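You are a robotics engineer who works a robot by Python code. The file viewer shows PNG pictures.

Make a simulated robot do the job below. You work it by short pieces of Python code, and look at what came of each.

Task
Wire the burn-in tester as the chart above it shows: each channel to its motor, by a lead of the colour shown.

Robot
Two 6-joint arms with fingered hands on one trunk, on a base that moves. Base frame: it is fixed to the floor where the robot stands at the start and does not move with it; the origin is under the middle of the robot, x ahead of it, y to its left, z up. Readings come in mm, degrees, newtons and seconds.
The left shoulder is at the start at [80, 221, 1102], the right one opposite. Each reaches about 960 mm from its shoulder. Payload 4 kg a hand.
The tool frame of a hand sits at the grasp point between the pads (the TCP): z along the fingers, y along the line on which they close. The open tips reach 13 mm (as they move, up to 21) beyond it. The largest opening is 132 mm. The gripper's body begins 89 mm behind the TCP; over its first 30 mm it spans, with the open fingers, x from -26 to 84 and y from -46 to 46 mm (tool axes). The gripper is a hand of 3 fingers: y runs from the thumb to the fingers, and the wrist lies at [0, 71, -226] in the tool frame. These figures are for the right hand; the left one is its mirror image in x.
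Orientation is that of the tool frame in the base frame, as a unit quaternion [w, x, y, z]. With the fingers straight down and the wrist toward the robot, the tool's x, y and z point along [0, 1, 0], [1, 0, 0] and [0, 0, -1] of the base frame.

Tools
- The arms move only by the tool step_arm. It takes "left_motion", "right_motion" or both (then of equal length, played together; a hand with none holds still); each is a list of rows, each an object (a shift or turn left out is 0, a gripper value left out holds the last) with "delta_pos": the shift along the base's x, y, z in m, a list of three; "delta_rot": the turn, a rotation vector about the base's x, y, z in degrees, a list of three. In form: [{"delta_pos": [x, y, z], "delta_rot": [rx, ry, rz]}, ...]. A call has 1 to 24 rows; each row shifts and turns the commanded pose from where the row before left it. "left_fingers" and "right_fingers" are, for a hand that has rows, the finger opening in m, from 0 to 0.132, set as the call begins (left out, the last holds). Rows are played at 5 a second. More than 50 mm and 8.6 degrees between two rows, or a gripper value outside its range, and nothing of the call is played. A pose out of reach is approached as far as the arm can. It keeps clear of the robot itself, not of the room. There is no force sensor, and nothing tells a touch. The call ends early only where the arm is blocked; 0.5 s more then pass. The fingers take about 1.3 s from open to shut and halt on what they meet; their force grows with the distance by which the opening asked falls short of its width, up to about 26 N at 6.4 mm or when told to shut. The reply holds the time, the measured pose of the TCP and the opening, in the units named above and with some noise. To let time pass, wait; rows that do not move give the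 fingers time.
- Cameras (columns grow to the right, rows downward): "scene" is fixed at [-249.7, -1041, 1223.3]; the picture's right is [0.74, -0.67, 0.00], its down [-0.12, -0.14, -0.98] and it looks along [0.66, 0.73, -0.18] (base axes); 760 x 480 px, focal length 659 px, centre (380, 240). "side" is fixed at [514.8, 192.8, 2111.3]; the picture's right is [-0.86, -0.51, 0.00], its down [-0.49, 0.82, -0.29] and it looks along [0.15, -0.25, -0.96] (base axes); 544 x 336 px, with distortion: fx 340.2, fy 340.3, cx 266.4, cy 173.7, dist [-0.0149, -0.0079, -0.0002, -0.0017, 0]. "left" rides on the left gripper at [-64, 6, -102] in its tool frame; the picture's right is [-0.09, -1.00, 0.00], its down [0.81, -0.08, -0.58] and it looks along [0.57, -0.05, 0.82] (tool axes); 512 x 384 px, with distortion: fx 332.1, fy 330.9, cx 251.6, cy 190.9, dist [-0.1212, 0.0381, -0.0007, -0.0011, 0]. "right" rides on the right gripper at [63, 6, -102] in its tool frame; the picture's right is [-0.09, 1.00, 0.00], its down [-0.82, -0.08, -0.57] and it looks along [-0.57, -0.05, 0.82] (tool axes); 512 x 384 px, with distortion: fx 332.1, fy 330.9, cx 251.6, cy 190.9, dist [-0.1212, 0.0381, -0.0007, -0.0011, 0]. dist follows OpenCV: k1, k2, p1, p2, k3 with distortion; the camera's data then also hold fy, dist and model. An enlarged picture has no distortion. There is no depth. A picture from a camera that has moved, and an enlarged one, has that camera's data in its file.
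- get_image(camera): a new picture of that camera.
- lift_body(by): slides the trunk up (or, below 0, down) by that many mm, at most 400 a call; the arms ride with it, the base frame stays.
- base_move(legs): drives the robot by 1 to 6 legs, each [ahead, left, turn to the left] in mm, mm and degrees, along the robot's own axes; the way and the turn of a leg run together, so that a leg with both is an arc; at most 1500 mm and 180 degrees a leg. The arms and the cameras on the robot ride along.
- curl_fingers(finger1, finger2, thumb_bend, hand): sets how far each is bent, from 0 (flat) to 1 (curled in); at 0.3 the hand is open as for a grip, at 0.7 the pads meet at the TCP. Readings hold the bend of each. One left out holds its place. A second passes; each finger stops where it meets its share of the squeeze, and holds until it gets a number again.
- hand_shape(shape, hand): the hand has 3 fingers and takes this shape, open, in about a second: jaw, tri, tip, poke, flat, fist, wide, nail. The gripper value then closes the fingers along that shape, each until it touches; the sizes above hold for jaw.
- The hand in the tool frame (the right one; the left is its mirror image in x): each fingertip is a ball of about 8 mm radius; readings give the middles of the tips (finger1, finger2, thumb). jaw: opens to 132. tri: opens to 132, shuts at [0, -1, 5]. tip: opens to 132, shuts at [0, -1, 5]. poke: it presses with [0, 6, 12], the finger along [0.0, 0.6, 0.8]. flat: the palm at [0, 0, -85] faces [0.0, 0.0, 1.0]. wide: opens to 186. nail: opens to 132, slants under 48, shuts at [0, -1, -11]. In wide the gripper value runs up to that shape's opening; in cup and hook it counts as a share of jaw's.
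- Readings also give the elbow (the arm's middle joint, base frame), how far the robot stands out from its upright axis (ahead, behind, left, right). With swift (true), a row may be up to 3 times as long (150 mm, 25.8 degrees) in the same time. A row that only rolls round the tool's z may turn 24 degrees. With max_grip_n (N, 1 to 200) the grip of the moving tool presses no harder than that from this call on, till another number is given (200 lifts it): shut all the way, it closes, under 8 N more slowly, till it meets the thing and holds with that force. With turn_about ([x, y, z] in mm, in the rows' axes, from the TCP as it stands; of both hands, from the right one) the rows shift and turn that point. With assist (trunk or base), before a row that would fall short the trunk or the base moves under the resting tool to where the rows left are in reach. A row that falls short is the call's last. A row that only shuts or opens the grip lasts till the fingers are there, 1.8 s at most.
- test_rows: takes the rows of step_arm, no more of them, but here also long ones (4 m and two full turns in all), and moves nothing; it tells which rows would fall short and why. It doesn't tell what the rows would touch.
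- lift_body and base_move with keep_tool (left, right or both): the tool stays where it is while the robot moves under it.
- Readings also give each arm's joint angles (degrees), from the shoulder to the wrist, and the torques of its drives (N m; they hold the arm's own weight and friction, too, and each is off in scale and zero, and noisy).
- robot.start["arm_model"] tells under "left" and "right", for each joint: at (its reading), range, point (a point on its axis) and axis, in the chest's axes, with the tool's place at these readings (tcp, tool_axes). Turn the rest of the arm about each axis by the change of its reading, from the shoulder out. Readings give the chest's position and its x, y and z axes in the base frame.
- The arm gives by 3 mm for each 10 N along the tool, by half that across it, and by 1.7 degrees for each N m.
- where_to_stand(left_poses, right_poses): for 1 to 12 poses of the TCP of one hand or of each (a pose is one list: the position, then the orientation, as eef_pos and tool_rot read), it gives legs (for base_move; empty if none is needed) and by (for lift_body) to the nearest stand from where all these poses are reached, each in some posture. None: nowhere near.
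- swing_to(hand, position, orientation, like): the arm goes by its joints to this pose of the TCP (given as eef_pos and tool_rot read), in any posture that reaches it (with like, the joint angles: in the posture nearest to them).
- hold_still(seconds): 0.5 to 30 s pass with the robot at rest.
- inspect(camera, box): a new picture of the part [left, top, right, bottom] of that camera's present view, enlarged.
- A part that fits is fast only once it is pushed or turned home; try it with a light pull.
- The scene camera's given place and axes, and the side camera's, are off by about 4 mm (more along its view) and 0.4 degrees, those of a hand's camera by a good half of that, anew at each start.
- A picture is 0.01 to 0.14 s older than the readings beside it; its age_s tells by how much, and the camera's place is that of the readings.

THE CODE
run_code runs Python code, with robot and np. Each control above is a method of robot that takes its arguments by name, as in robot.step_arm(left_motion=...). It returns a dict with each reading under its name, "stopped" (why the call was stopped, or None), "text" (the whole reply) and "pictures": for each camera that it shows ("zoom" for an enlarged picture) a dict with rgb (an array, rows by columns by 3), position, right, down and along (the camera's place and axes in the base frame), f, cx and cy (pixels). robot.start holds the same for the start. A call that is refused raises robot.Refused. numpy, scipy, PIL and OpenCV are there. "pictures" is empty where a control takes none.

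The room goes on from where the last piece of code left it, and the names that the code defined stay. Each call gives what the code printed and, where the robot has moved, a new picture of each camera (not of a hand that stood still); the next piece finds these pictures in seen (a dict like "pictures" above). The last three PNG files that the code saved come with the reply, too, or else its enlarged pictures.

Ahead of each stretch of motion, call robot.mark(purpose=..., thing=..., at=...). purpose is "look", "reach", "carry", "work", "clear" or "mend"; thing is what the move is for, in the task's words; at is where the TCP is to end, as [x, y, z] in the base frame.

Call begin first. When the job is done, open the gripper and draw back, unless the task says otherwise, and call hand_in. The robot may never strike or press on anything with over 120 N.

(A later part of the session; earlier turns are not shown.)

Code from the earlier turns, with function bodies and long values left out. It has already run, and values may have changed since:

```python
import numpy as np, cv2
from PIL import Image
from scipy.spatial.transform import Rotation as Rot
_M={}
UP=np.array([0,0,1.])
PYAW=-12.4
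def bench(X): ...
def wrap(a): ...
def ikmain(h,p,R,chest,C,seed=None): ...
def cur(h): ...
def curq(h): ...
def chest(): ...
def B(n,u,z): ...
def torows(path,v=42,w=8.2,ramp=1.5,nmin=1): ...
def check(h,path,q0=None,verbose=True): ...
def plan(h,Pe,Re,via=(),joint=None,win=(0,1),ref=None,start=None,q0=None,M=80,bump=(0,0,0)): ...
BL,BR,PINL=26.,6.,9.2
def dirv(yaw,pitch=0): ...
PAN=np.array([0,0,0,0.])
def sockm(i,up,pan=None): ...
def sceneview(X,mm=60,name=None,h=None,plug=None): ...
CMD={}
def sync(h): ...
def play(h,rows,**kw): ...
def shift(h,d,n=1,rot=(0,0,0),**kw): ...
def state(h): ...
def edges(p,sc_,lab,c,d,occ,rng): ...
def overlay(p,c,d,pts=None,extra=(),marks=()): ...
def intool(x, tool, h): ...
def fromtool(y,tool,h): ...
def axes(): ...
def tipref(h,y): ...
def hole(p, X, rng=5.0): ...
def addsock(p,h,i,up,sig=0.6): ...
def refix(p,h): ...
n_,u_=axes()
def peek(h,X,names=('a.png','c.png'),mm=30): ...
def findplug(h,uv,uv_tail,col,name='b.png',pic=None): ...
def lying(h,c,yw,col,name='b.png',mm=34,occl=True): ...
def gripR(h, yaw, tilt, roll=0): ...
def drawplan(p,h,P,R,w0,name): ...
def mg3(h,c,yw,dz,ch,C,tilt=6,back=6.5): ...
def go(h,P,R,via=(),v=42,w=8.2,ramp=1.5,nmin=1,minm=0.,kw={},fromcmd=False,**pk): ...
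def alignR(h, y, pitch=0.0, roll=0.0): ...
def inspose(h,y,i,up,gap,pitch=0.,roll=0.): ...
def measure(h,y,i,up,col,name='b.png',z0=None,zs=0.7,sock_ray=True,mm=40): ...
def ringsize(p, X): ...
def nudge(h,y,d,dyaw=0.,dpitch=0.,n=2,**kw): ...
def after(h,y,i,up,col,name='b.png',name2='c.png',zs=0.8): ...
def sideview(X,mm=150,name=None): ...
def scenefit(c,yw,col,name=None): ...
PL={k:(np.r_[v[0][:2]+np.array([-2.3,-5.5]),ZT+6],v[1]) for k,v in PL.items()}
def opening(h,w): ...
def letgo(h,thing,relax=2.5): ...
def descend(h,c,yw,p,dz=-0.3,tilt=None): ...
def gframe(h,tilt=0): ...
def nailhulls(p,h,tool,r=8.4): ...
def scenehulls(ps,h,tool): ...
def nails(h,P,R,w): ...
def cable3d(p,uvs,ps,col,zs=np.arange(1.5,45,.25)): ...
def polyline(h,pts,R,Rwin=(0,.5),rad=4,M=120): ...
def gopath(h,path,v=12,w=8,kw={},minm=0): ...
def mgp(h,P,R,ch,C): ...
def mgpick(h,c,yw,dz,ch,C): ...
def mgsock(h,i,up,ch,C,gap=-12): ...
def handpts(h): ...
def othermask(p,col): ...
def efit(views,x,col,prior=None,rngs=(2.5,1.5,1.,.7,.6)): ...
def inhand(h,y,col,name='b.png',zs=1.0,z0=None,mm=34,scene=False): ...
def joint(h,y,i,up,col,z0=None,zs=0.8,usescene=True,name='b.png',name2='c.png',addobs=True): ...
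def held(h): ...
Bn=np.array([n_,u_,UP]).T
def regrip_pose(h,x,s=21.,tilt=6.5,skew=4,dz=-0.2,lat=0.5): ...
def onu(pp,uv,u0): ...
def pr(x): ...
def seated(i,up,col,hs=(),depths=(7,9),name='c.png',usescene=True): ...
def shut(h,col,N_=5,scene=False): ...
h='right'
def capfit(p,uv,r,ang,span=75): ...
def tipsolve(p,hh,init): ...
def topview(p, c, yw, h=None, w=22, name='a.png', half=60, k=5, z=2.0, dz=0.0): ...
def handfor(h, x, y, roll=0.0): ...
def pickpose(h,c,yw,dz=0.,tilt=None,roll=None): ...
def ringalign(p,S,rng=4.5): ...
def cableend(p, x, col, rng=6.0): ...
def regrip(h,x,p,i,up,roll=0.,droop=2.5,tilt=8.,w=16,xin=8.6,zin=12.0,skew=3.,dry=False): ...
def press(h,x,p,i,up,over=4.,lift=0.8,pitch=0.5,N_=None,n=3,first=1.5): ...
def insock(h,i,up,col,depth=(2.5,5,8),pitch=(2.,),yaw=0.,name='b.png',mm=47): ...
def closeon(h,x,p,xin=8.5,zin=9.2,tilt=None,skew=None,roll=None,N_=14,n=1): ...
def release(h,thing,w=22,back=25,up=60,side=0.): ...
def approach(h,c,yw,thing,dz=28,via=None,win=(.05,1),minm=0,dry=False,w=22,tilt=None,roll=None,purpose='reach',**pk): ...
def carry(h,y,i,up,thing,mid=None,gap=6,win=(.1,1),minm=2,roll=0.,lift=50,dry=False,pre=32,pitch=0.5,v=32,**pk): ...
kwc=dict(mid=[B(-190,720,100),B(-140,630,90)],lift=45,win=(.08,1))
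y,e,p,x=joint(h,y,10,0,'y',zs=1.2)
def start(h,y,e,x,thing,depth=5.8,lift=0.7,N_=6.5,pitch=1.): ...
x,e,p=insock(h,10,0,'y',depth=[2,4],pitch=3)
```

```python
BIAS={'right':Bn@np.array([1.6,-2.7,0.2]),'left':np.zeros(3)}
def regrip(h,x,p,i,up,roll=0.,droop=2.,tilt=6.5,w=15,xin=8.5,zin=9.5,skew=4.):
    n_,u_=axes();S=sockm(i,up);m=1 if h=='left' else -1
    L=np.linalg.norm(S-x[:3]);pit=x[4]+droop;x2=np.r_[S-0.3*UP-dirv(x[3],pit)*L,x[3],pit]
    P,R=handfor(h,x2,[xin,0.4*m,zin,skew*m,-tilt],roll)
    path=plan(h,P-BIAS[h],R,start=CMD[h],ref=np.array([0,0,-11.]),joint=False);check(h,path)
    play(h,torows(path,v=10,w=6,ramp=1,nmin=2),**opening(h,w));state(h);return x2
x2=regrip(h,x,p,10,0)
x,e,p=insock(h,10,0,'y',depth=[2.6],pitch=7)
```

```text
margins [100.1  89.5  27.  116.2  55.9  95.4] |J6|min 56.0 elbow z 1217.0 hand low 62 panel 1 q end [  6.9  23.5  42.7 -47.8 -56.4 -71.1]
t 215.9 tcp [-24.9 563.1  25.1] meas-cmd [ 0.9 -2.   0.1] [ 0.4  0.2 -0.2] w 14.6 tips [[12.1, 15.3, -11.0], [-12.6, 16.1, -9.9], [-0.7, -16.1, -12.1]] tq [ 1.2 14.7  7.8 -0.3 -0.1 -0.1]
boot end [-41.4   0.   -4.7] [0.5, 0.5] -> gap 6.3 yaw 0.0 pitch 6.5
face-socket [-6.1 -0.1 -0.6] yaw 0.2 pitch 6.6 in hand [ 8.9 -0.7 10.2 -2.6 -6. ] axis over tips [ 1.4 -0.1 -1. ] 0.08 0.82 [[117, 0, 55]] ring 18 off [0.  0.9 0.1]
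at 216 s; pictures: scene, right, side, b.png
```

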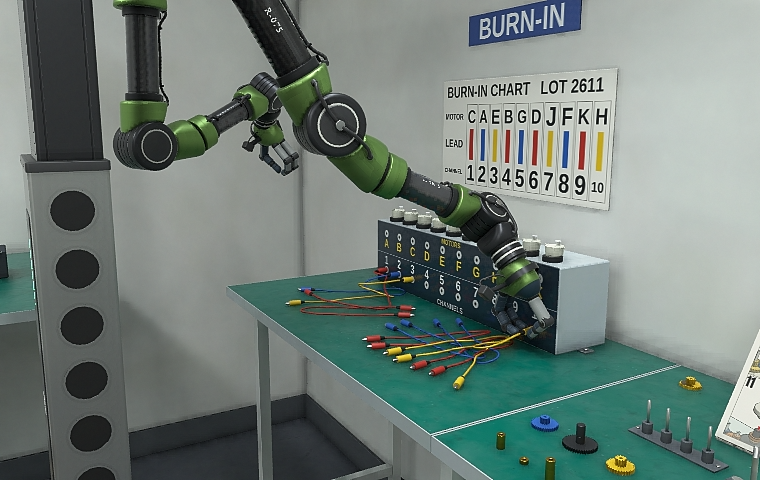

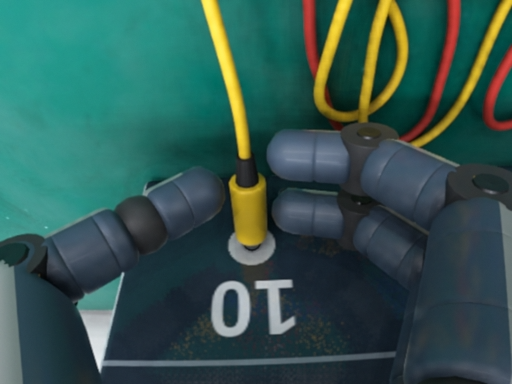

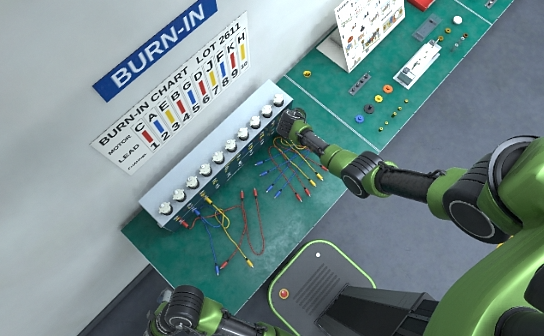

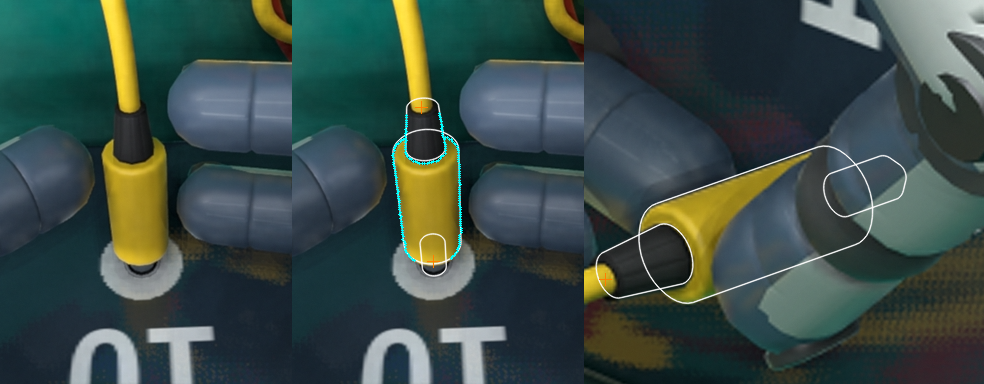

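```python
closeon(h,x,p,zin=9.4,xin=8.8)
x,e,p=insock(h,10,0,'y',depth=[2.6],pitch=7)
```

```text
shift [-0.   0.2  0.8] [-0. -0.  0.]
t 217.6 tcp [-25.6 564.8  27. ] meas-cmd [ 0.2 -0.5  1.2] [ 0.4  0.2 -0.2] w 6.2 tips [[12.3, 9.9, -11.0], [-11.6, 12.2, -11.5], [-0.2, -11.1, -13.1]] tq [ 1.8 13.1  7.4 -0.2 -0.7 -0.3]
boot end [-42.1   0.1  -1.9] [0.5, 0.5] -> gap 6.9 yaw 0.1 pitch 2.6
face-socket [-6.5 -0.1 -0.2] yaw -0.5 pitch 3.2 in hand [ 9.5 -0.3  9.  -3.3 -9.4] axis over tips [ 1.6 -2.9 -2.6] 0.09 0.82 [[50, 0, 35]] ring 17 off [0.4 1.3 0.7]
at 218 s; pictures: scene, right, side, b.png
```

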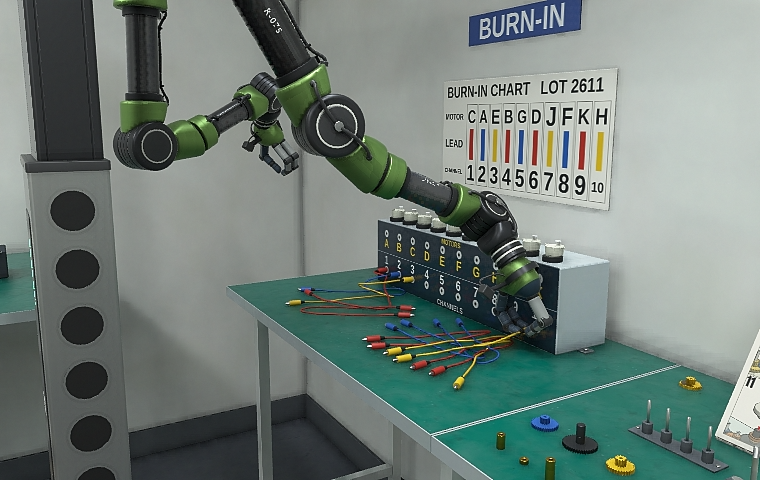

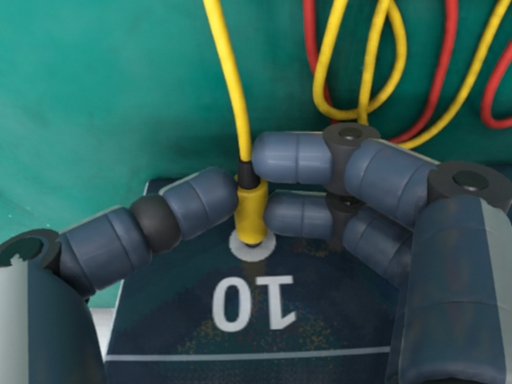

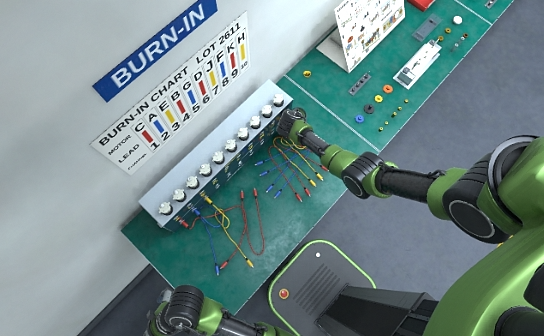

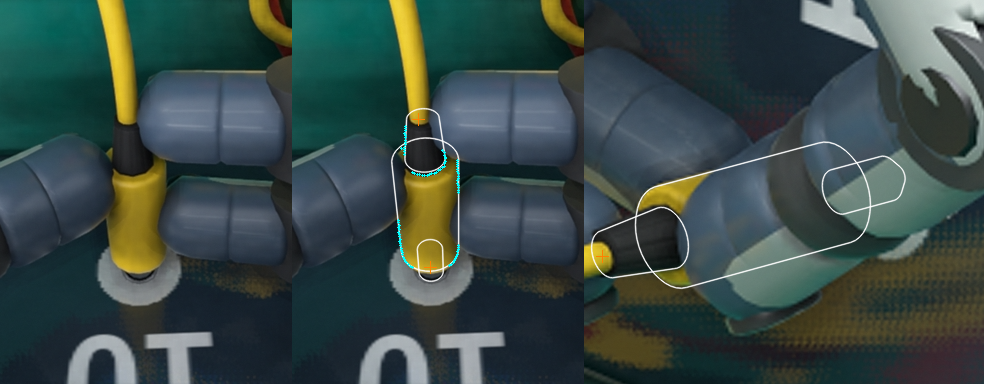

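```python
press(h,x,p,10,0,over=7,lift=1.2,pitch=0.,first=0.8)
x,e,p=insock(h,10,0,'y',depth=[7,9],pitch=0)
```

```text
t 219.0 tcp [-16.9 564.7  28.5] meas-cmd [-4.  -0.9  0.1] [ 0.3  0.5 -0.3] w 6.1 tips [[12.3, 9.9, -11.0], [-12.3, 11.8, -10.4], [-0.2, -11.1, -13.1]] tq [ 0.8 21.6 10.5 -0.5  1.5  0.7]
boot end [-35.7   0.5   0.2] [0.5, 0.5] -> gap 0.4 yaw 0.9 pitch -0.4
face-socket [-0.2  0.   0.2] yaw 0.4 pitch 0.2 in hand [ 7.9  0.1 10.1 -2.8 -9.1] axis over tips [ 2.3 -1.  -1.8] 0.1 0.77 [[47, 0, 30]] ring 15 off [0.5 1.5 0.7]
at 219 s; pictures: scene, right, side, b.png
```

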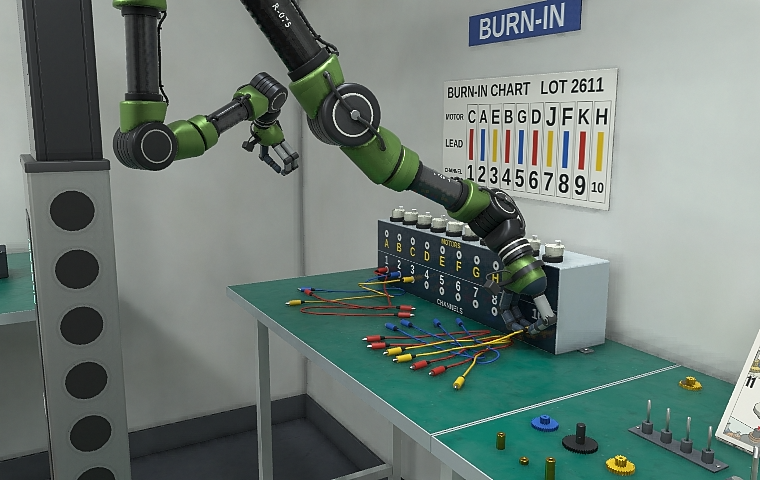

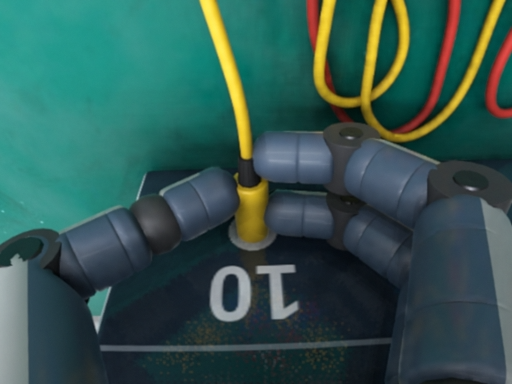

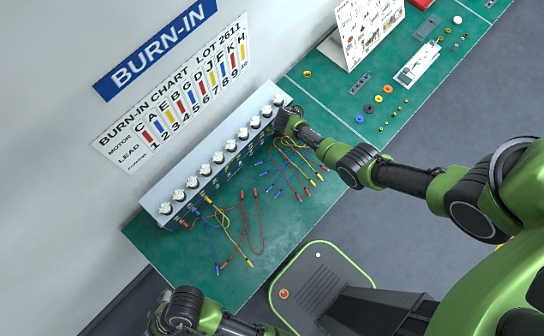

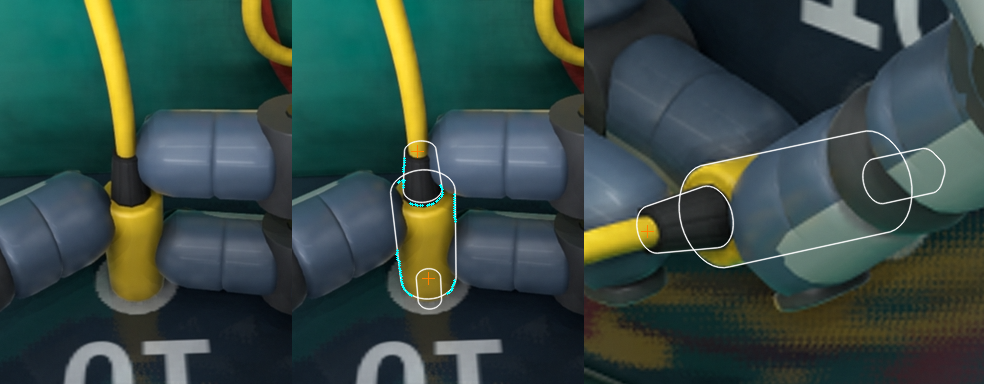

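```python
def finish(h,i,up,col,thing,pull=8.3,dz=-1.0,**kw):
    n_,u_=axes();shift(h,-pull*n_+dz*UP,2);state(h)
    x,e,p=insock(h,i,up,col,depth=[8,9],pitch=0,name=None)
    if e[0]<-0.9: print('NOT FLUSH AFTER PULL');return x,e,p
    release(h,thing,**kw);return x,e,p
x,e,p=finish(h,10,0,'y','yellow plug in channel 10',back=50,up=65,side=-25)
seated(10,0,'y',[h],name=None)
sceneview(B(-70,420,8),55,'c.png');sideview(B(-140,540,0),220,'a.png')
```

```text
Traceback (most recent call last):
  File "code166", line 6, in <module>
    x,e,p=finish(h,10,0,'y','yellow plug in channel 10',back=50,up=65,side=-25)
          ~~~~~~^^^^^^^^^^^^^^^^^^^^^^^^^^^^^^^^^^^^^^^^^^^^^^^^^^^^^^^^^^^^^^^
TypeError: finish() got multiple values for argument 'up'
at 219 s; pictures: none, as the robot has not moved
```

```python
def finish(h,i,row,col,thing,pull=8.3,dz=-1.0,**kw):
    n_,u_=axes();shift(h,-pull*n_+dz*UP,2);state(h)
    x,e,p=insock(h,i,row,col,depth=[8,9],pitch=0,name=None)
    if e[0]<-0.9: print('NOT FLUSH AFTER PULL');return x,e,p
    release(h,thing,**kw);return x,e,p
x,e,p=finish(h,10,0,'y','yellow plug in channel 10',back=50,up=65,side=-25)
seated(10,0,'y',[h],name=None)
sceneview(B(-70,420,8),55,'c.png');sideview(B(-140,540,0),220,'a.png')
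```

```text
t 219.9 tcp [-20.3 564.5  29. ] meas-cmd [ 0.9 -1.   1.6] [ 0.4 -0.  -0.3] w 6.1 tips [[12.3, 9.9, -11.0], [-12.3, 11.8, -10.4], [-0.2, -11.1, -13.1]] tq [ 2.  14.5  6.8 -0.2 -0.7 -0.2]
boot end [-35.6   0.2   0.4] [0.5, 0.5] -> gap 0.3 yaw 0.4 pitch -0.6
face-socket [-0.2 -0.1  0.1] yaw 0.1 pitch 0.1 in hand [ 8.5 -0.1 10.  -3.3 -9.6] axis over tips [ 2.5 -1.1 -1.7] 0.09 0.79 [[45, 0, 30]] ring 15 off [0.7 1.6 0.9]
t 221.4 tcp [-70.9 539.   94.4] meas-cmd [-0.7 -1.5  2. ] [ 0.2  0.  -0.4] w 22.0 tips [[12.2, 19.4, -10.9], [-11.8, 19.1, -10.8], [0.2, -20.1, -11.5]] tq [ 1.7 12.4  8.5 -0.3 -0.2 -0.1]
10 0 y face-socket [ 0.5 -0.2  0.3] yaw -0.1 pitch -0.6 0.06 1.0 [[61, 0, 37], [121, 0, 42]]
at 221 s; pictures: scene, right, side, c.png, a.png
```

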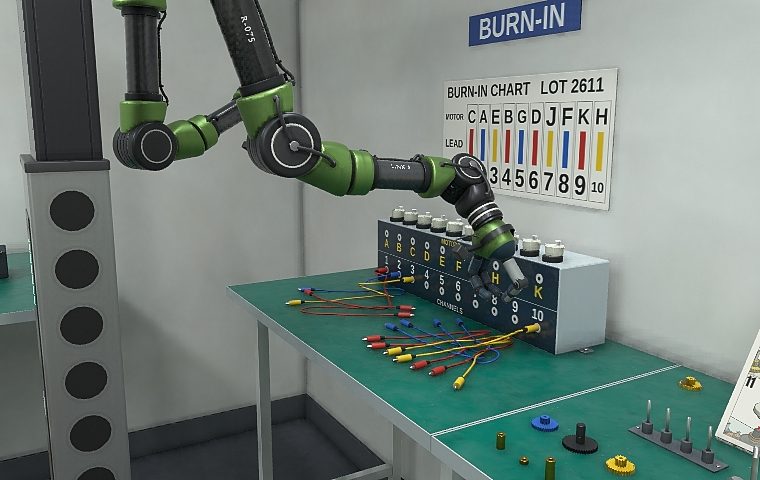

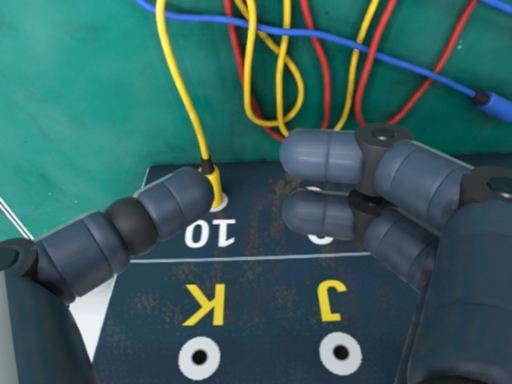

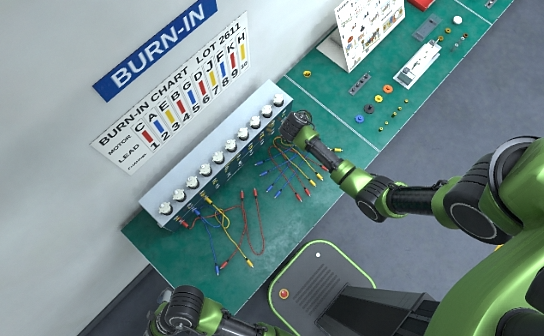

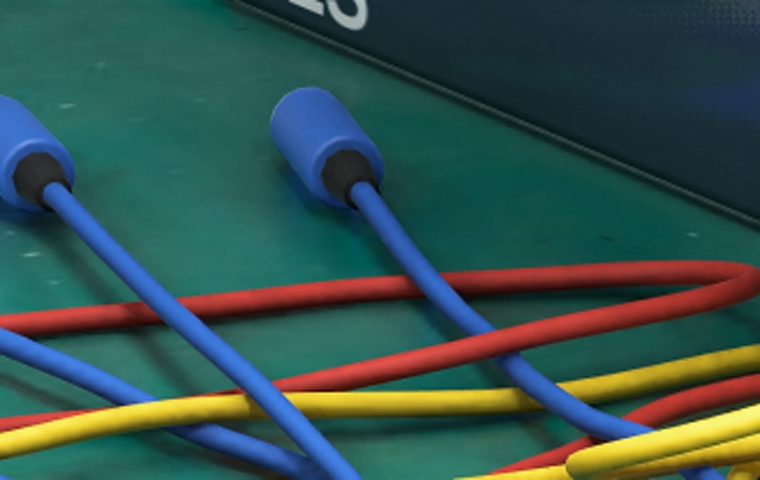

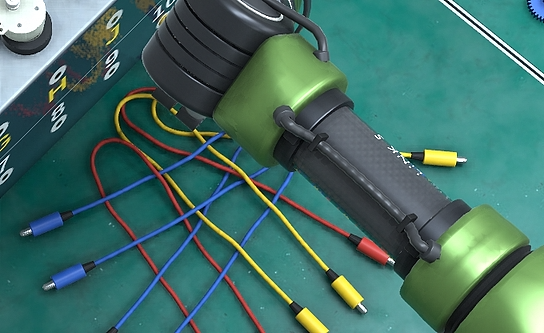

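```python
c,yw=scenefit(*PL['r8'][:2],'r')
via=[B(-130,550,110),B(-220,575,80)]
approach(h,c,yw,'',dry=True,via=via)
approach(h,c,yw,'red lead for channel 9',via=via,minm=2)
c,yw,p=lying(h,c,yw,'r',name=None);topview(p['full'],c,yw,h,name='a.png',k=4)
```

```text
scene: plug [-236.6  580.3    8.7] yaw -165.9 0.06 0.89 [[119, 48, 7]]
margins [ 76.   59.9  55.8 125.1  10.7  90.2] |J6|min 74.0 elbow z 1170.0 hand low 64 panel 54 q end [  31.     8.1   66.2   26.8 -104.3   45. ]
[[-71.0, 539.0, 97.0], [-93.0, 543.0, 98.0], [-117.0, 549.0, 96.0], [-141.0, 555.0, 91.0], [-165.0, 562.0, 83.0], [-187.0, 568.0, 72.0], [-206.0, 574.0, 59.0], [-221.0, 577.0, 45.0], [-229.0, 579.0, 29.0]] 24
margins [ 76.   59.9  55.8 125.1  10.7  90.2] |J6|min 74.0 elbow z 1170.0 hand low 64 panel 54 q end [  31.     8.1   66.2   26.8 -104.3   45. ]
t 227.4 tcp [-228.7  578.5   24.7] meas-cmd [ 0.7 -0.4 -1.2] [ 0.1 -0.   0.2] w 22.2 tips [[12.2, 19.4, -10.9], [-11.8, 19.1, -10.8], [0.2, -20.1, -11.5]] tq [ 1.  10.9  6.7  0.4 -0.5 -0.1]
plug [-234.7  579.3    8.7] yaw -165.8 {'med': 0.06, 'inl': 0.97, 'n': [[143, 23, 41]], 'sd': [0.11, 0.03, 0.14, 0.2, 0.35]}
at 227 s; pictures: scene, right, side, a.png
```

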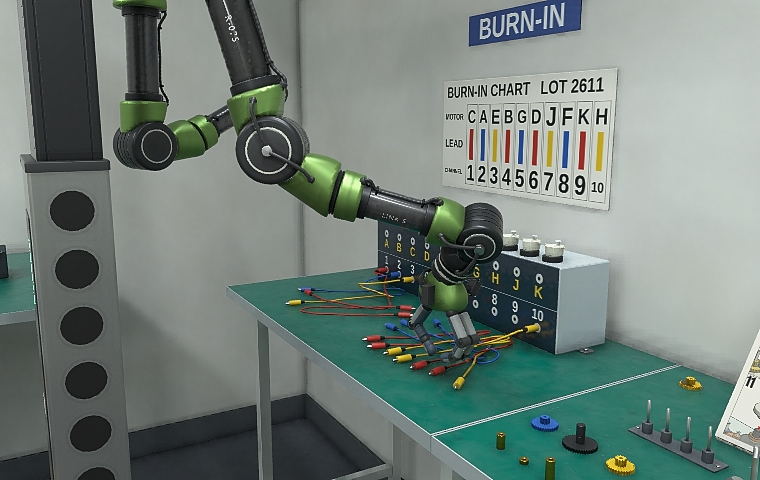

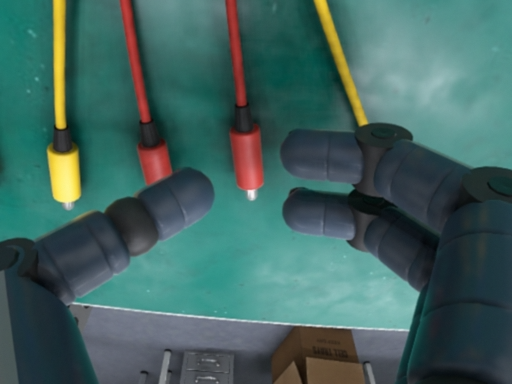

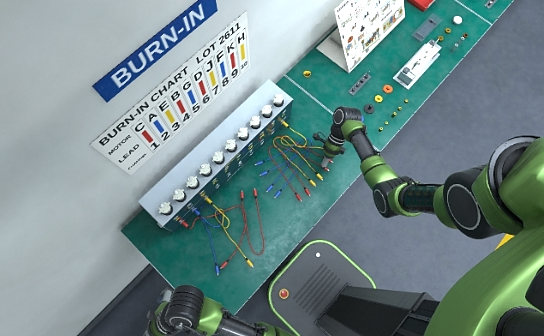

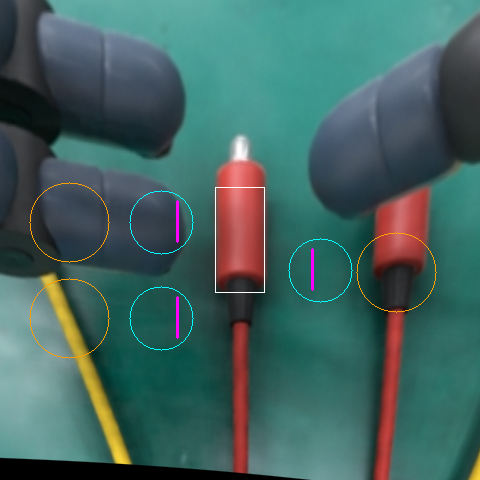

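```python
def descend(h,c,yw,p,dz=-0.9,tilt=None,roll=None,w=None,lat=0.,fwd=0.,dyaw=0.):
    m=1 if h=='left' else -1;d=dirv(yw);P,R=pickpose(h,c+lat*m*np.cross(UP,d)+fwd*d,yw+dyaw,dz,tilt,roll);Pt,Rt=p['tool'];Pc,Rc=cur(h)
    CMD[h]=(np.r_[Pt[:2],(Pt[2]+Pc[2])/2],Rt);ref=gframe(h)[1]
    go(h,P,R,via=[P+R@ref+UP*20,P+R@ref+UP*11],v=11,joint=False,win=(0,.55),fromcmd=True,kw={} if w is None else opening(h,w))
def grip(h,col,c,yw,dz=-0.6):
    m=1 if h=='left' else -1
    c2,yw2,p2=lying(h,c,yw,col,name=None);y0=intool(np.r_[c2,yw2,0],p2['tool'],h);print('before',y0)
    assert abs(y0[1])<3.5 and 5<y0[0]<10.5 and y0[2]>6.8,'check the hand'
    shift(h,dz*UP,1,max_grip_n=5,**opening(h,0));state(h)
    return inhand(h,[y0[0]+.4,1.0*m,8.4,5*m,-2],col)
descend(h,c,yw,p,w=18.5,lat=1.0)
y,x,p=grip(h,'r',c,yw)
kwc=dict(mid=[B(-210,600,105),B(-150,540,95)],lift=50,win=(.08,1))
carry(h,y,9,0,'',dry=True,**kwc)
```

```text
margins [ 76.3  74.6  55.8 137.3  11.2 127.4] |J6|min 99.0 elbow z 1181.0 hand low 35 panel 138 q end [ 30.5  10.6  57.8  26.5 -98.7  42.6]
t 228.7 tcp [-227.5  576.4   -0.8] meas-cmd [ 0.2 -0.5  2.2] [-0.2 -0.1 -0.2] w 18.6 tips [[12.5, 17.7, -11.2], [-11.9, 17.4, -11.2], [0.6, -18.8, -11.9]] tq [ 2.1 10.3  6.5  0.4 -0.3 -0.1]
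plug [-235.2  578.4    8.6] yaw -166.0 {'med': 0.06, 'inl': 0.95, 'n': [[137, 17, 36]], 'sd': [0.13, 0.03, 0.14, 0.23, 0.33]}
before [ 7.5 -0.9  7.6 -0.1 -1.2]
t 229.9 tcp [-227.4  578.    -3.7] meas-cmd [ 0.4  1.1 -0.1] [-0.2 -0.4 -0.3] w 6.6 tips [[12.4, 11.3, -10.2], [-12.0, 11.7, -11.3], [0.6, -12.6, -12.6]] tq [ 1.7  9.6  6.2  0.1 -0.1  0. ]
in hand [ 7.  -0.8  8.9 -2.4 -2.3] {'med': 0.06, 'inl': 0.92, 'n': [[71, 19, 29]], 'sd': [0.45, 0.06, 0.53, 0.29, 0.61]} world [-233.6  577.9    6.5] pitch -1.1
margins [ 77.   57.3  31.1 119.6  16.9  95.7] |J6|min 67.0 elbow z 1169.0 hand low 34 panel 11 q end [ -0.7  30.3  33.1 -44.4 -67.  -71.3]
[-235.  578.    8.] -168 -1 | [-234.  579.   37.] -164 -8 | [-229.  581.   57.] -147 -12 | [-215.  581.   72.] -125 -9 | [-192.  574.   82.] -99 0 | [-159.  557.   83.] -72 11 | [-122.  533.   74.] -42 16 | [-86. 511.  58.] -16 12 | [-59. 501.  45.] 0 0 | 26 rows
at 230 s; pictures: scene, right, side, b.png
```

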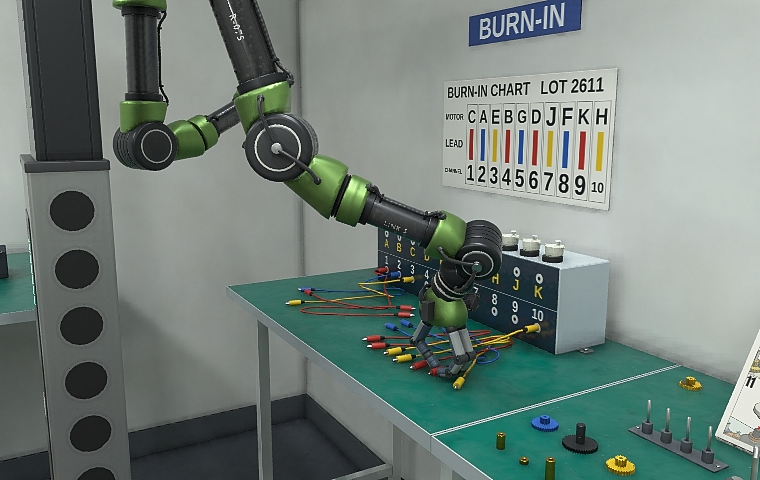

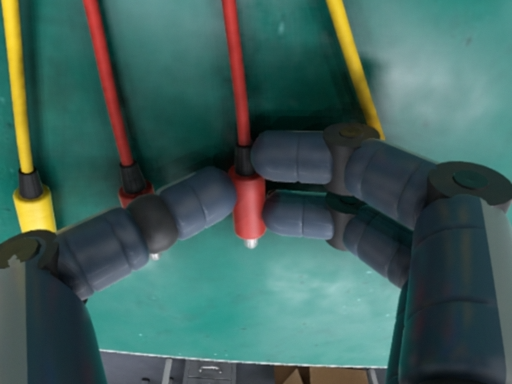

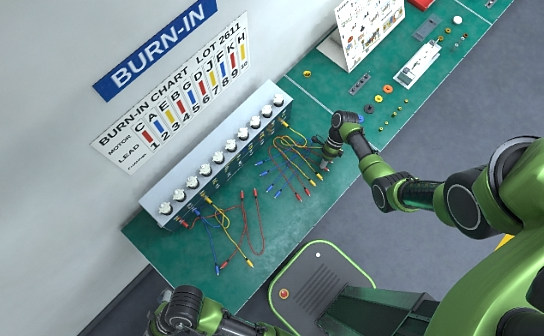

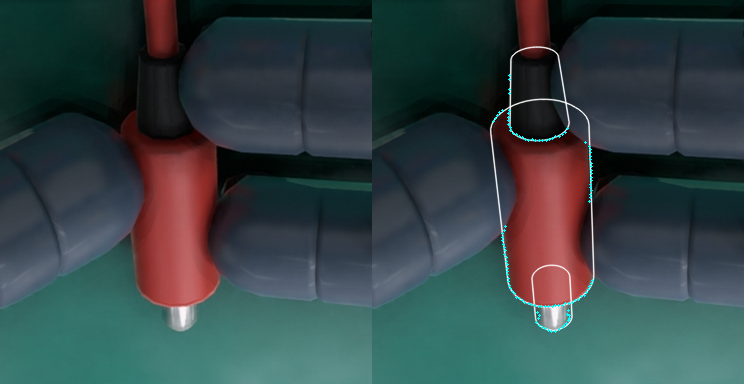

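```python
def arrive(h,y,i,up,col,zs=1.2):
    assert held(h),'not held'
    y,e,p,x=joint(h,y,i,up,col,zs=zs,name='a.png',name2='c.png');BIAS[h]=(p['tool'][0]-CMD[h][0]);print('bias',BIAS[h]@Bn)
    a=np.array(Image.open('a.png'))[:,372+40:-40];b=np.array(Image.open('c.png'))[:,:400]
    Image.fromarray(np.hstack([a,cv2.resize(b,(320,384),interpolation=cv2.INTER_AREA)])).save('b.png')
    import os;os.remove('a.png');os.remove('c.png')
    return y,e,p,x
y=np.array([7.6,-0.8,8.3,-2.4,-1.3])
carry(h,y,9,0,'red lead to channel 9',**kwc)
y,e,p,x=arrive(h,y,9,0,'r')
```

```text
margins [ 76.9  57.3  29.6 119.7  16.9  95.1] |J6|min 67.0 elbow z 1169.0 hand low 34 panel 10 q end [ -0.7  31.3  31.6 -44.3 -67.3 -71.6]
t 237.0 tcp [-33.3 498.   31.1] meas-cmd [ 0.7 -2.2  1. ] [ 0.   0.2 -0.3] w 0.0 tips [[12.3, 3.9, -10.9], [-11.8, 4.0, -11.1], [0.4, -5.1, -12.7]] tq [ 1.2 16.4  6.9 -0.3 -0.4 -0.1]
held False
Traceback (most recent call last):
  File "code170", line 10, in <module>
    y,e,p,x=arrive(h,y,9,0,'r')
            ~~~~~~^^^^^^^^^^^^^
  File "code170", line 2, in arrive
    assert held(h),'not held'
           ~~~~^^^
AssertionError: not held
at 237 s; pictures: scene, right, side
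```

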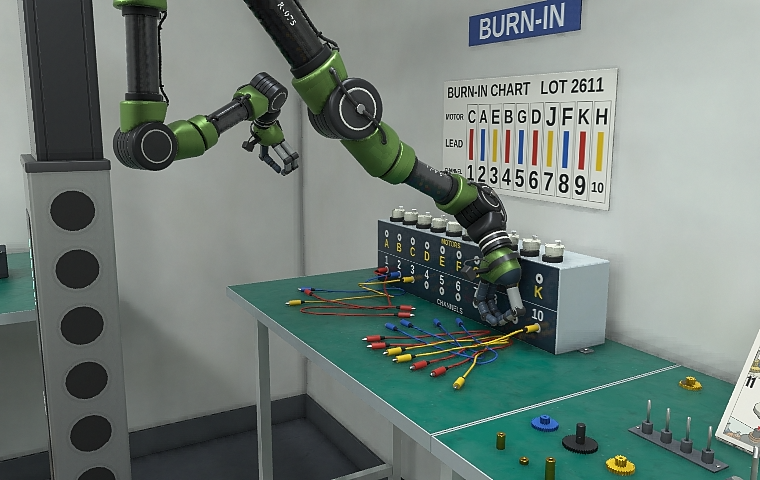

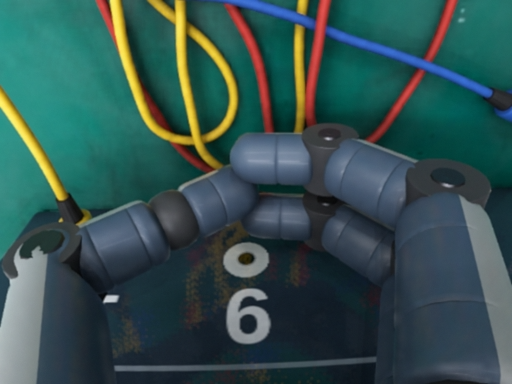

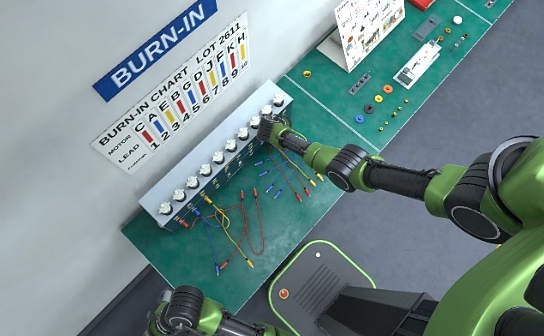

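```python
print(bench(c),wrap(yw-PYAW),bench(x[:3]),wrap(x[3]-PYAW))
c9,yw9=scenefit(c,yw,'r');scenefit(*PL['y5'][:2],'y');scenefit(*PL['r7'][:2],'r');print(bench(PL['y5'][0]),wrap(PL['y5'][1]-PYAW),bench(PL['r7'][0]),wrap(PL['r7'][1]-PYAW))
sceneview(B(-180,570,5),75,'c.png')
```

```text
[-234.7  579.3    8.7] -165.81652837346817 [-233.6  577.9    9.2] -168.28371922132465
scene: plug [-237.4  584.4    8.7] yaw -162.7 0.06 0.89 [[117, 47, 4]]
scene: plug [-236.5  640.3    8.7] yaw -143.3 0.06 0.97 [[104, 52, 0]]
scene: plug [-249.3  543.5    8.7] yaw -170.4 0.07 0.89 [[120, 48, 11]]
[-236.8  643.3    8.6] -143.58313017895682 [-249.9  545.     8.6] -169.71448456524
at 242 s; pictures: c.png
```

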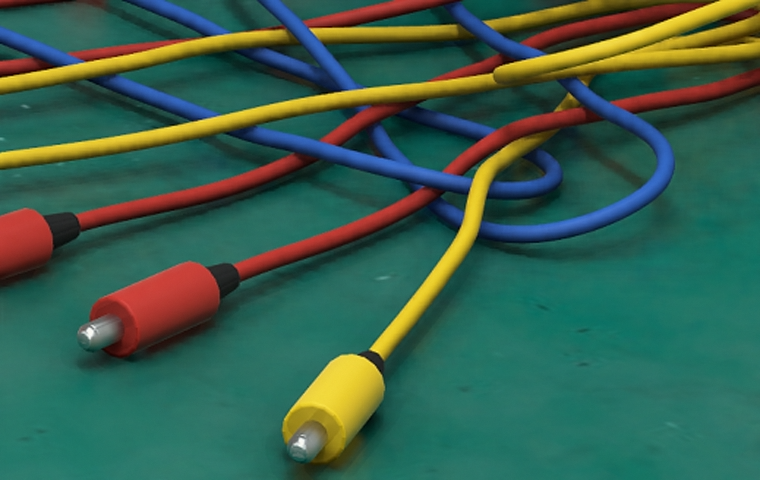

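```python
via=[B(-80,505,90),B(-160,545,120),B(-225,578,80)]
approach(h,c9,yw9,'red lead for channel 9',via=via,minm=2,win=(.15,1),w=19,purpose='mend')
c,yw,p=lying(h,c9,yw9,'r',name=None);topview(p['full'],c,yw,h,w=19,name='a.png',k=4)
```

```text
margins [ 75.9  74.8  11.5 121.8  -9.3  90.1] |J6|min 68.0 elbow z 1181.0 hand low 52 panel 2 q end [  31.1    8.8   65.4   25.2 -105.6   42.1]
Traceback (most recent call last):
  File "code172", line 2, in <module>
    approach(h,c9,yw9,'red lead for channel 9',via=via,minm=2,win=(.15,1),w=19,purpose='mend')
    ~~~~~~~~^^^^^^^^^^^^^^^^^^^^^^^^^^^^^^^^^^^^^^^^^^^^^^^^^^^^^^^^^^^^^^^^^^^^^^^^^^^^^^^^^^
  File "code156", line 7, in approach
    go(h,P,R,via=via,win=win,minm=minm,kw=opening(h,w),**pk)
    ~~^^^^^^^^^^^^^^^^^^^^^^^^^^^^^^^^^^^^^^^^^^^^^^^^^^^^^^
  File "code57", line 6, in go
    m=_M[h];mg=np.minimum(Q-m['lo'],m['hi']-Q)[len(Q)//10:].min();assert mg>minm,('margin',mg)
                                                                         ^^^^^^^
AssertionError: ('margin', np.float64(-9.266471037271813))
at 242 s; pictures: none, as the robot has not moved
```

```python
def approach(h,c,yw,thing,dz=28,via=None,win=(.0,1),minm=1,dry=False,w=22,tilt=None,roll=None,purpose='reach',pre=None,target=None,**pk):
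    P,R=pickpose(h,c,yw,dz,tilt,roll) if target is None else target
    sync(h);Pc,Rc=CMD[h];n_,u_=axes();path=[];q0=None
    if pre is not None:
        path=[(Pc+pre*s,Rc) for s in np.linspace(0,1,11)[:-1]];Pc=Pc+pre;q0=ikmain(h,Pc,Rc,*chest(),seed=curq(h))
    X0=Pc+Rc@gframe(h)[1]
    if via is None: via=[X0*.5+P*.5+UP*40,P+UP*50]
    path+=plan(h,P,R,via=via,win=win,start=(Pc,Rc),q0=q0,**pk);Q=check(h,path);rows=torows(path)
    if dry: print([bench(path[k][0]).round().tolist() for k in range(0,len(path),10)],len(rows));return
    assert Q is not None;m=_M[h];mg_=np.minimum(Q-m['lo'],m['hi']-Q)[len(Q)//10:].min();assert mg_>minm,mg_
    robot.mark(purpose=purpose,thing=thing,at=(P-UP*dz).round().tolist())
    play(h,rows,**opening(h,w));state(h)
kwa=dict(pre=-38*n_+42*UP,via=[B(-120,525,100),B(-220,578,80)],w=19,purpose='mend')
approach(h,c9,yw9,'red lead for channel 9',**kwa)
c,yw,p=lying(h,c9,yw9,'r',name=None);topview(p['full'],c,yw,h,w=19,name='a.png',k=4)
```

```text
margins [ 75.9  62.4  57.6 123.    9.4  89.1] |J6|min 68.0 elbow z 1170.0 hand low 64 panel 9 q end [  31.1    8.8   65.4   25.2 -105.6   42.1]
t 248.2 tcp [-232.3  585.1   25. ] meas-cmd [-1.9  2.5 -0.9] [-0.2  0.2 -0.1] w 19.1 tips [[12.3, 17.8, -11.5], [-12.0, 18.1, -11.0], [0.3, -19.1, -11.7]] tq [ 1.9  9.9  7.3  0.3 -0.6 -0. ]
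plug [-235.9  583.1    8.6] yaw -162.9 {'med': 0.06, 'inl': 0.97, 'n': [[144, 20, 47]], 'sd': [0.11, 0.03, 0.14, 0.2, 0.36]}
at 248 s; pictures: scene, right, side, a.png
```

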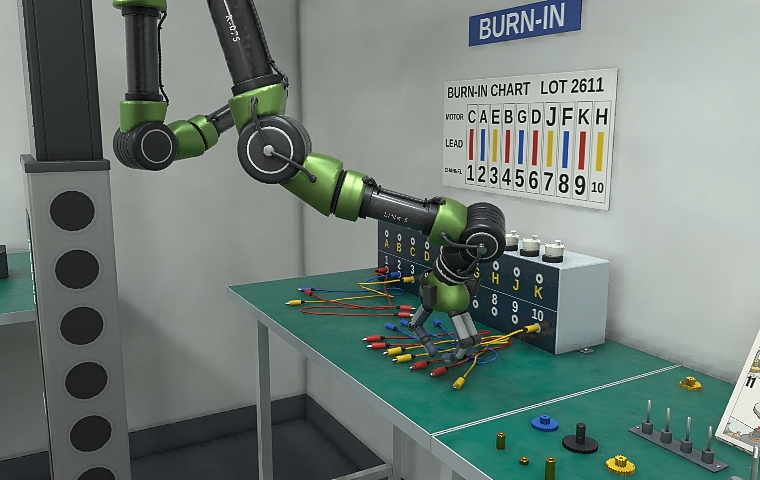

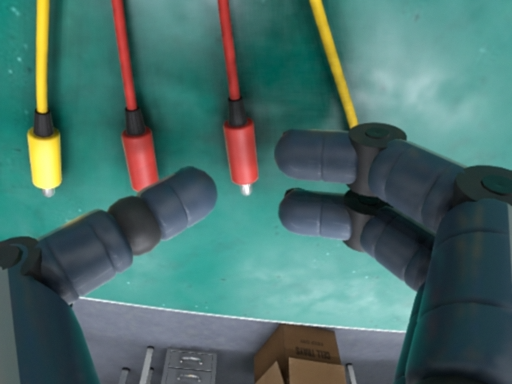

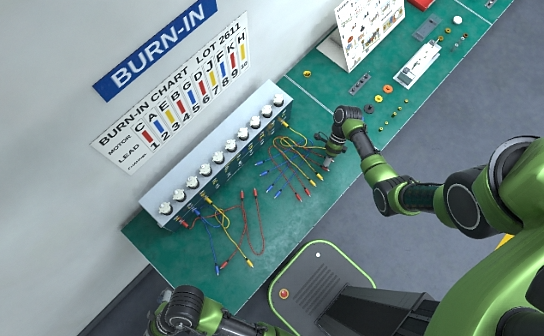

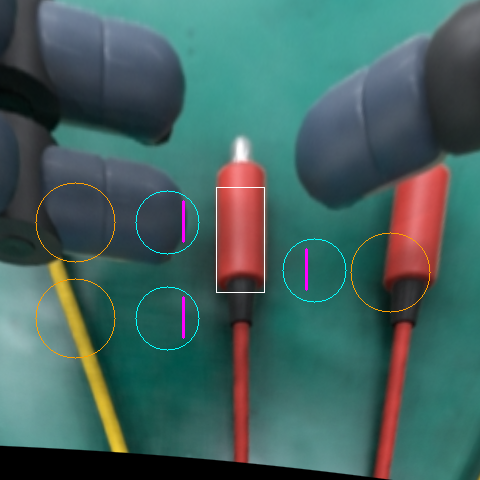

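```python
def grip(h,col,c,yw,N_=7,scene=True):
    m=1 if h=='left' else -1
    c2,yw2,p2=lying(h,c,yw,col,name=None);y0=intool(np.r_[c2,yw2,0],p2['tool'],h);print('before',y0)
    assert abs(y0[1])<3.5 and 5<y0[0]<10.5 and y0[2]>6.3,'check the hand'
    play(h,[{'delta_pos':[0,0,0]}],max_grip_n=N_,**opening(h,0));state(h)
    if scene: sceneview(c,30,'c.png')
    return inhand(h,[y0[0]+.4,1.0*m,max(7.6,y0[2]),5*m,-1.5],col,name='a.png')
descend(h,c,yw,p,dz=-0.6,lat=0.8,roll=2,tilt=1.2)
y,x,p=grip(h,'r',c,yw)
```

```text
margins [ 75.9  74.6  57.4 139.2  10.1 130.2] |J6|min 99.0 elbow z 1181.0 hand low 33 panel 141 q end [ 30.1   9.8  59.4  24.1 -98.8  40.5]
t 249.6 tcp [-228.2  580.3   -1.4] meas-cmd [ 0.8 -0.2  1.1] [-0.1  0.   0.2] w 19.2 tips [[12.3, 17.8, -11.5], [-12.0, 18.1, -11.0], [0.3, -19.1, -11.7]] tq [ 2.1  9.5  6.5  0.3 -0.3 -0.1]
plug [-234.4  582.4    8.5] yaw -162.9 {'med': 0.08, 'inl': 0.95, 'n': [[137, 16, 32]], 'sd': [0.14, 0.04, 0.14, 0.25, 0.33]}
before [ 7.3  0.6  7.4 -0.3 -1.2]
t 251.1 tcp [-229.9  580.3   -1.3] meas-cmd [-0.9 -0.3  1.2] [-0.1  0.  -0. ] w 6.4 tips [[12.6, 10.7, -10.7], [-12.2, 11.3, -10.7], [0.7, -10.6, -12.6]] tq [ 1.6 10.1  7.2  0.4 -0.6 -0.1]
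in hand [ 6.6 -0.2  8.4 -3.4 -2.3] {'med': 0.06, 'inl': 0.93, 'n': [[59, 15, 24]], 'sd': [0.5, 0.06, 0.61, 0.35, 0.67]} world [-233.7  581.7    6.6] pitch -1.3
at 251 s; pictures: scene, right, side, c.png, a.png
```

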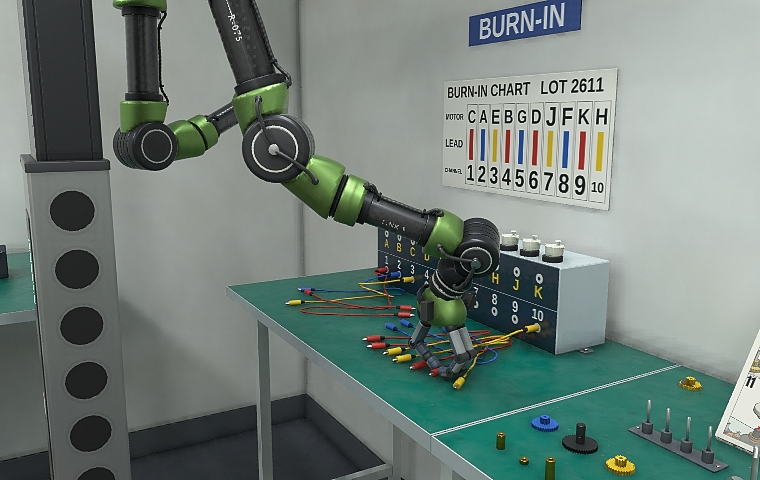

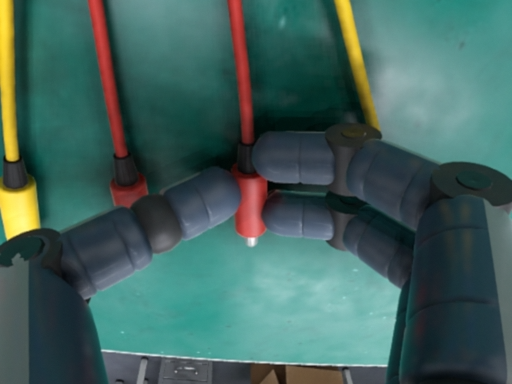

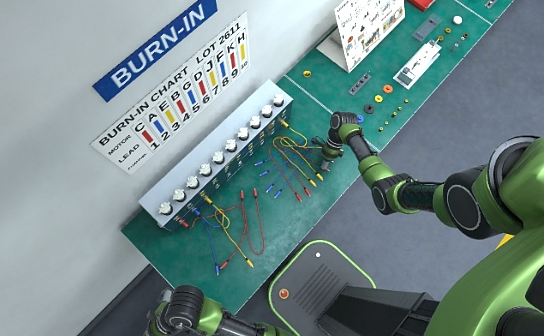

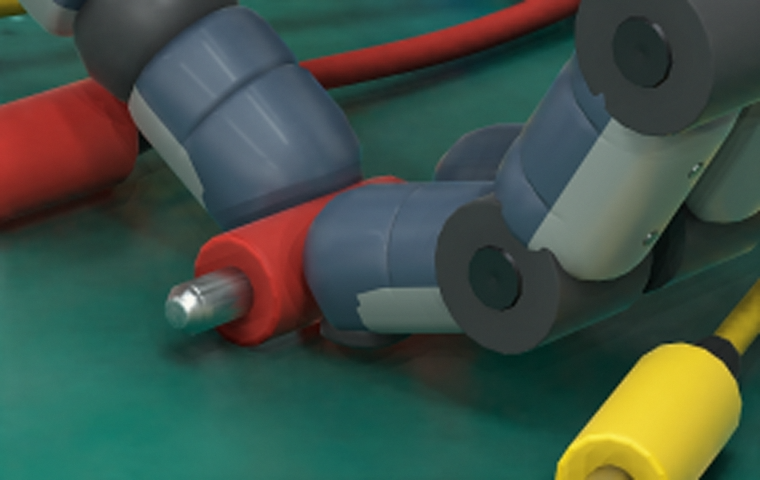

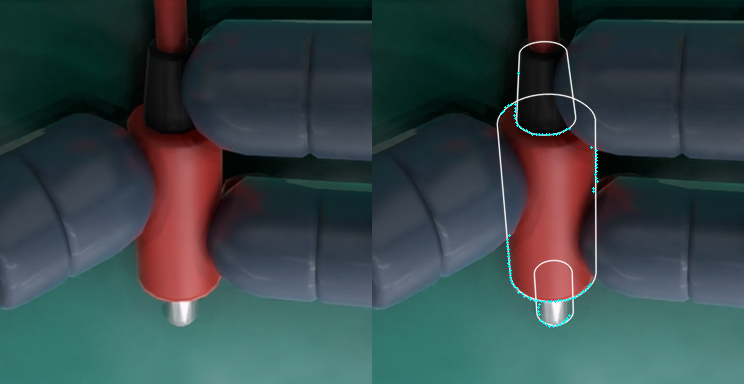

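```python
def lift(h,y,col,thing,at,zs=(3,5,8,8),back=(0,.5,2,3.5),name='b.png'):
    robot.mark(purpose='carry',thing=thing,at=np.array(at).round().tolist())
    x=fromtool(y,CMD[h],h);d=dirv(x[3])
    play(h,[{'delta_pos':list((UP*z-d*b)/1000)} for z,b in zip(zs,back)]);state(h);assert held(h)
    return inhand(h,y,col,name=name,z0=y[2])
y,x,p=lift(h,np.array([7.1,-0.2,7.7,-3.4,-1.5]),'r','red lead to channel 9',sockm(9,0)-20*n_)
sceneview(x[:3]+30*n_-10*UP,60,'c.png')
```

```text
t 253.2 tcp [-221.9  576.8   20.8] meas-cmd [ 1.3 -2.3 -0.7] [-0.1  0.  -0. ] w 6.4 tips [[12.6, 10.7, -10.7], [-12.2, 11.3, -10.7], [0.7, -10.6, -12.6]] tq [ 1.3 10.8  7.7  0.5 -0.5 -0. ]
in hand [ 8.2 -0.6  6.7 -4.4  2.5] {'med': 0.07, 'inl': 0.98, 'n': [[64, 23, 31]], 'sd': [0.48, 0.05, 0.56, 0.23, 0.73]} world [-230.2  579.1   28.4] pitch 3.5
at 253 s; pictures: scene, right, side, b.png, c.png
```

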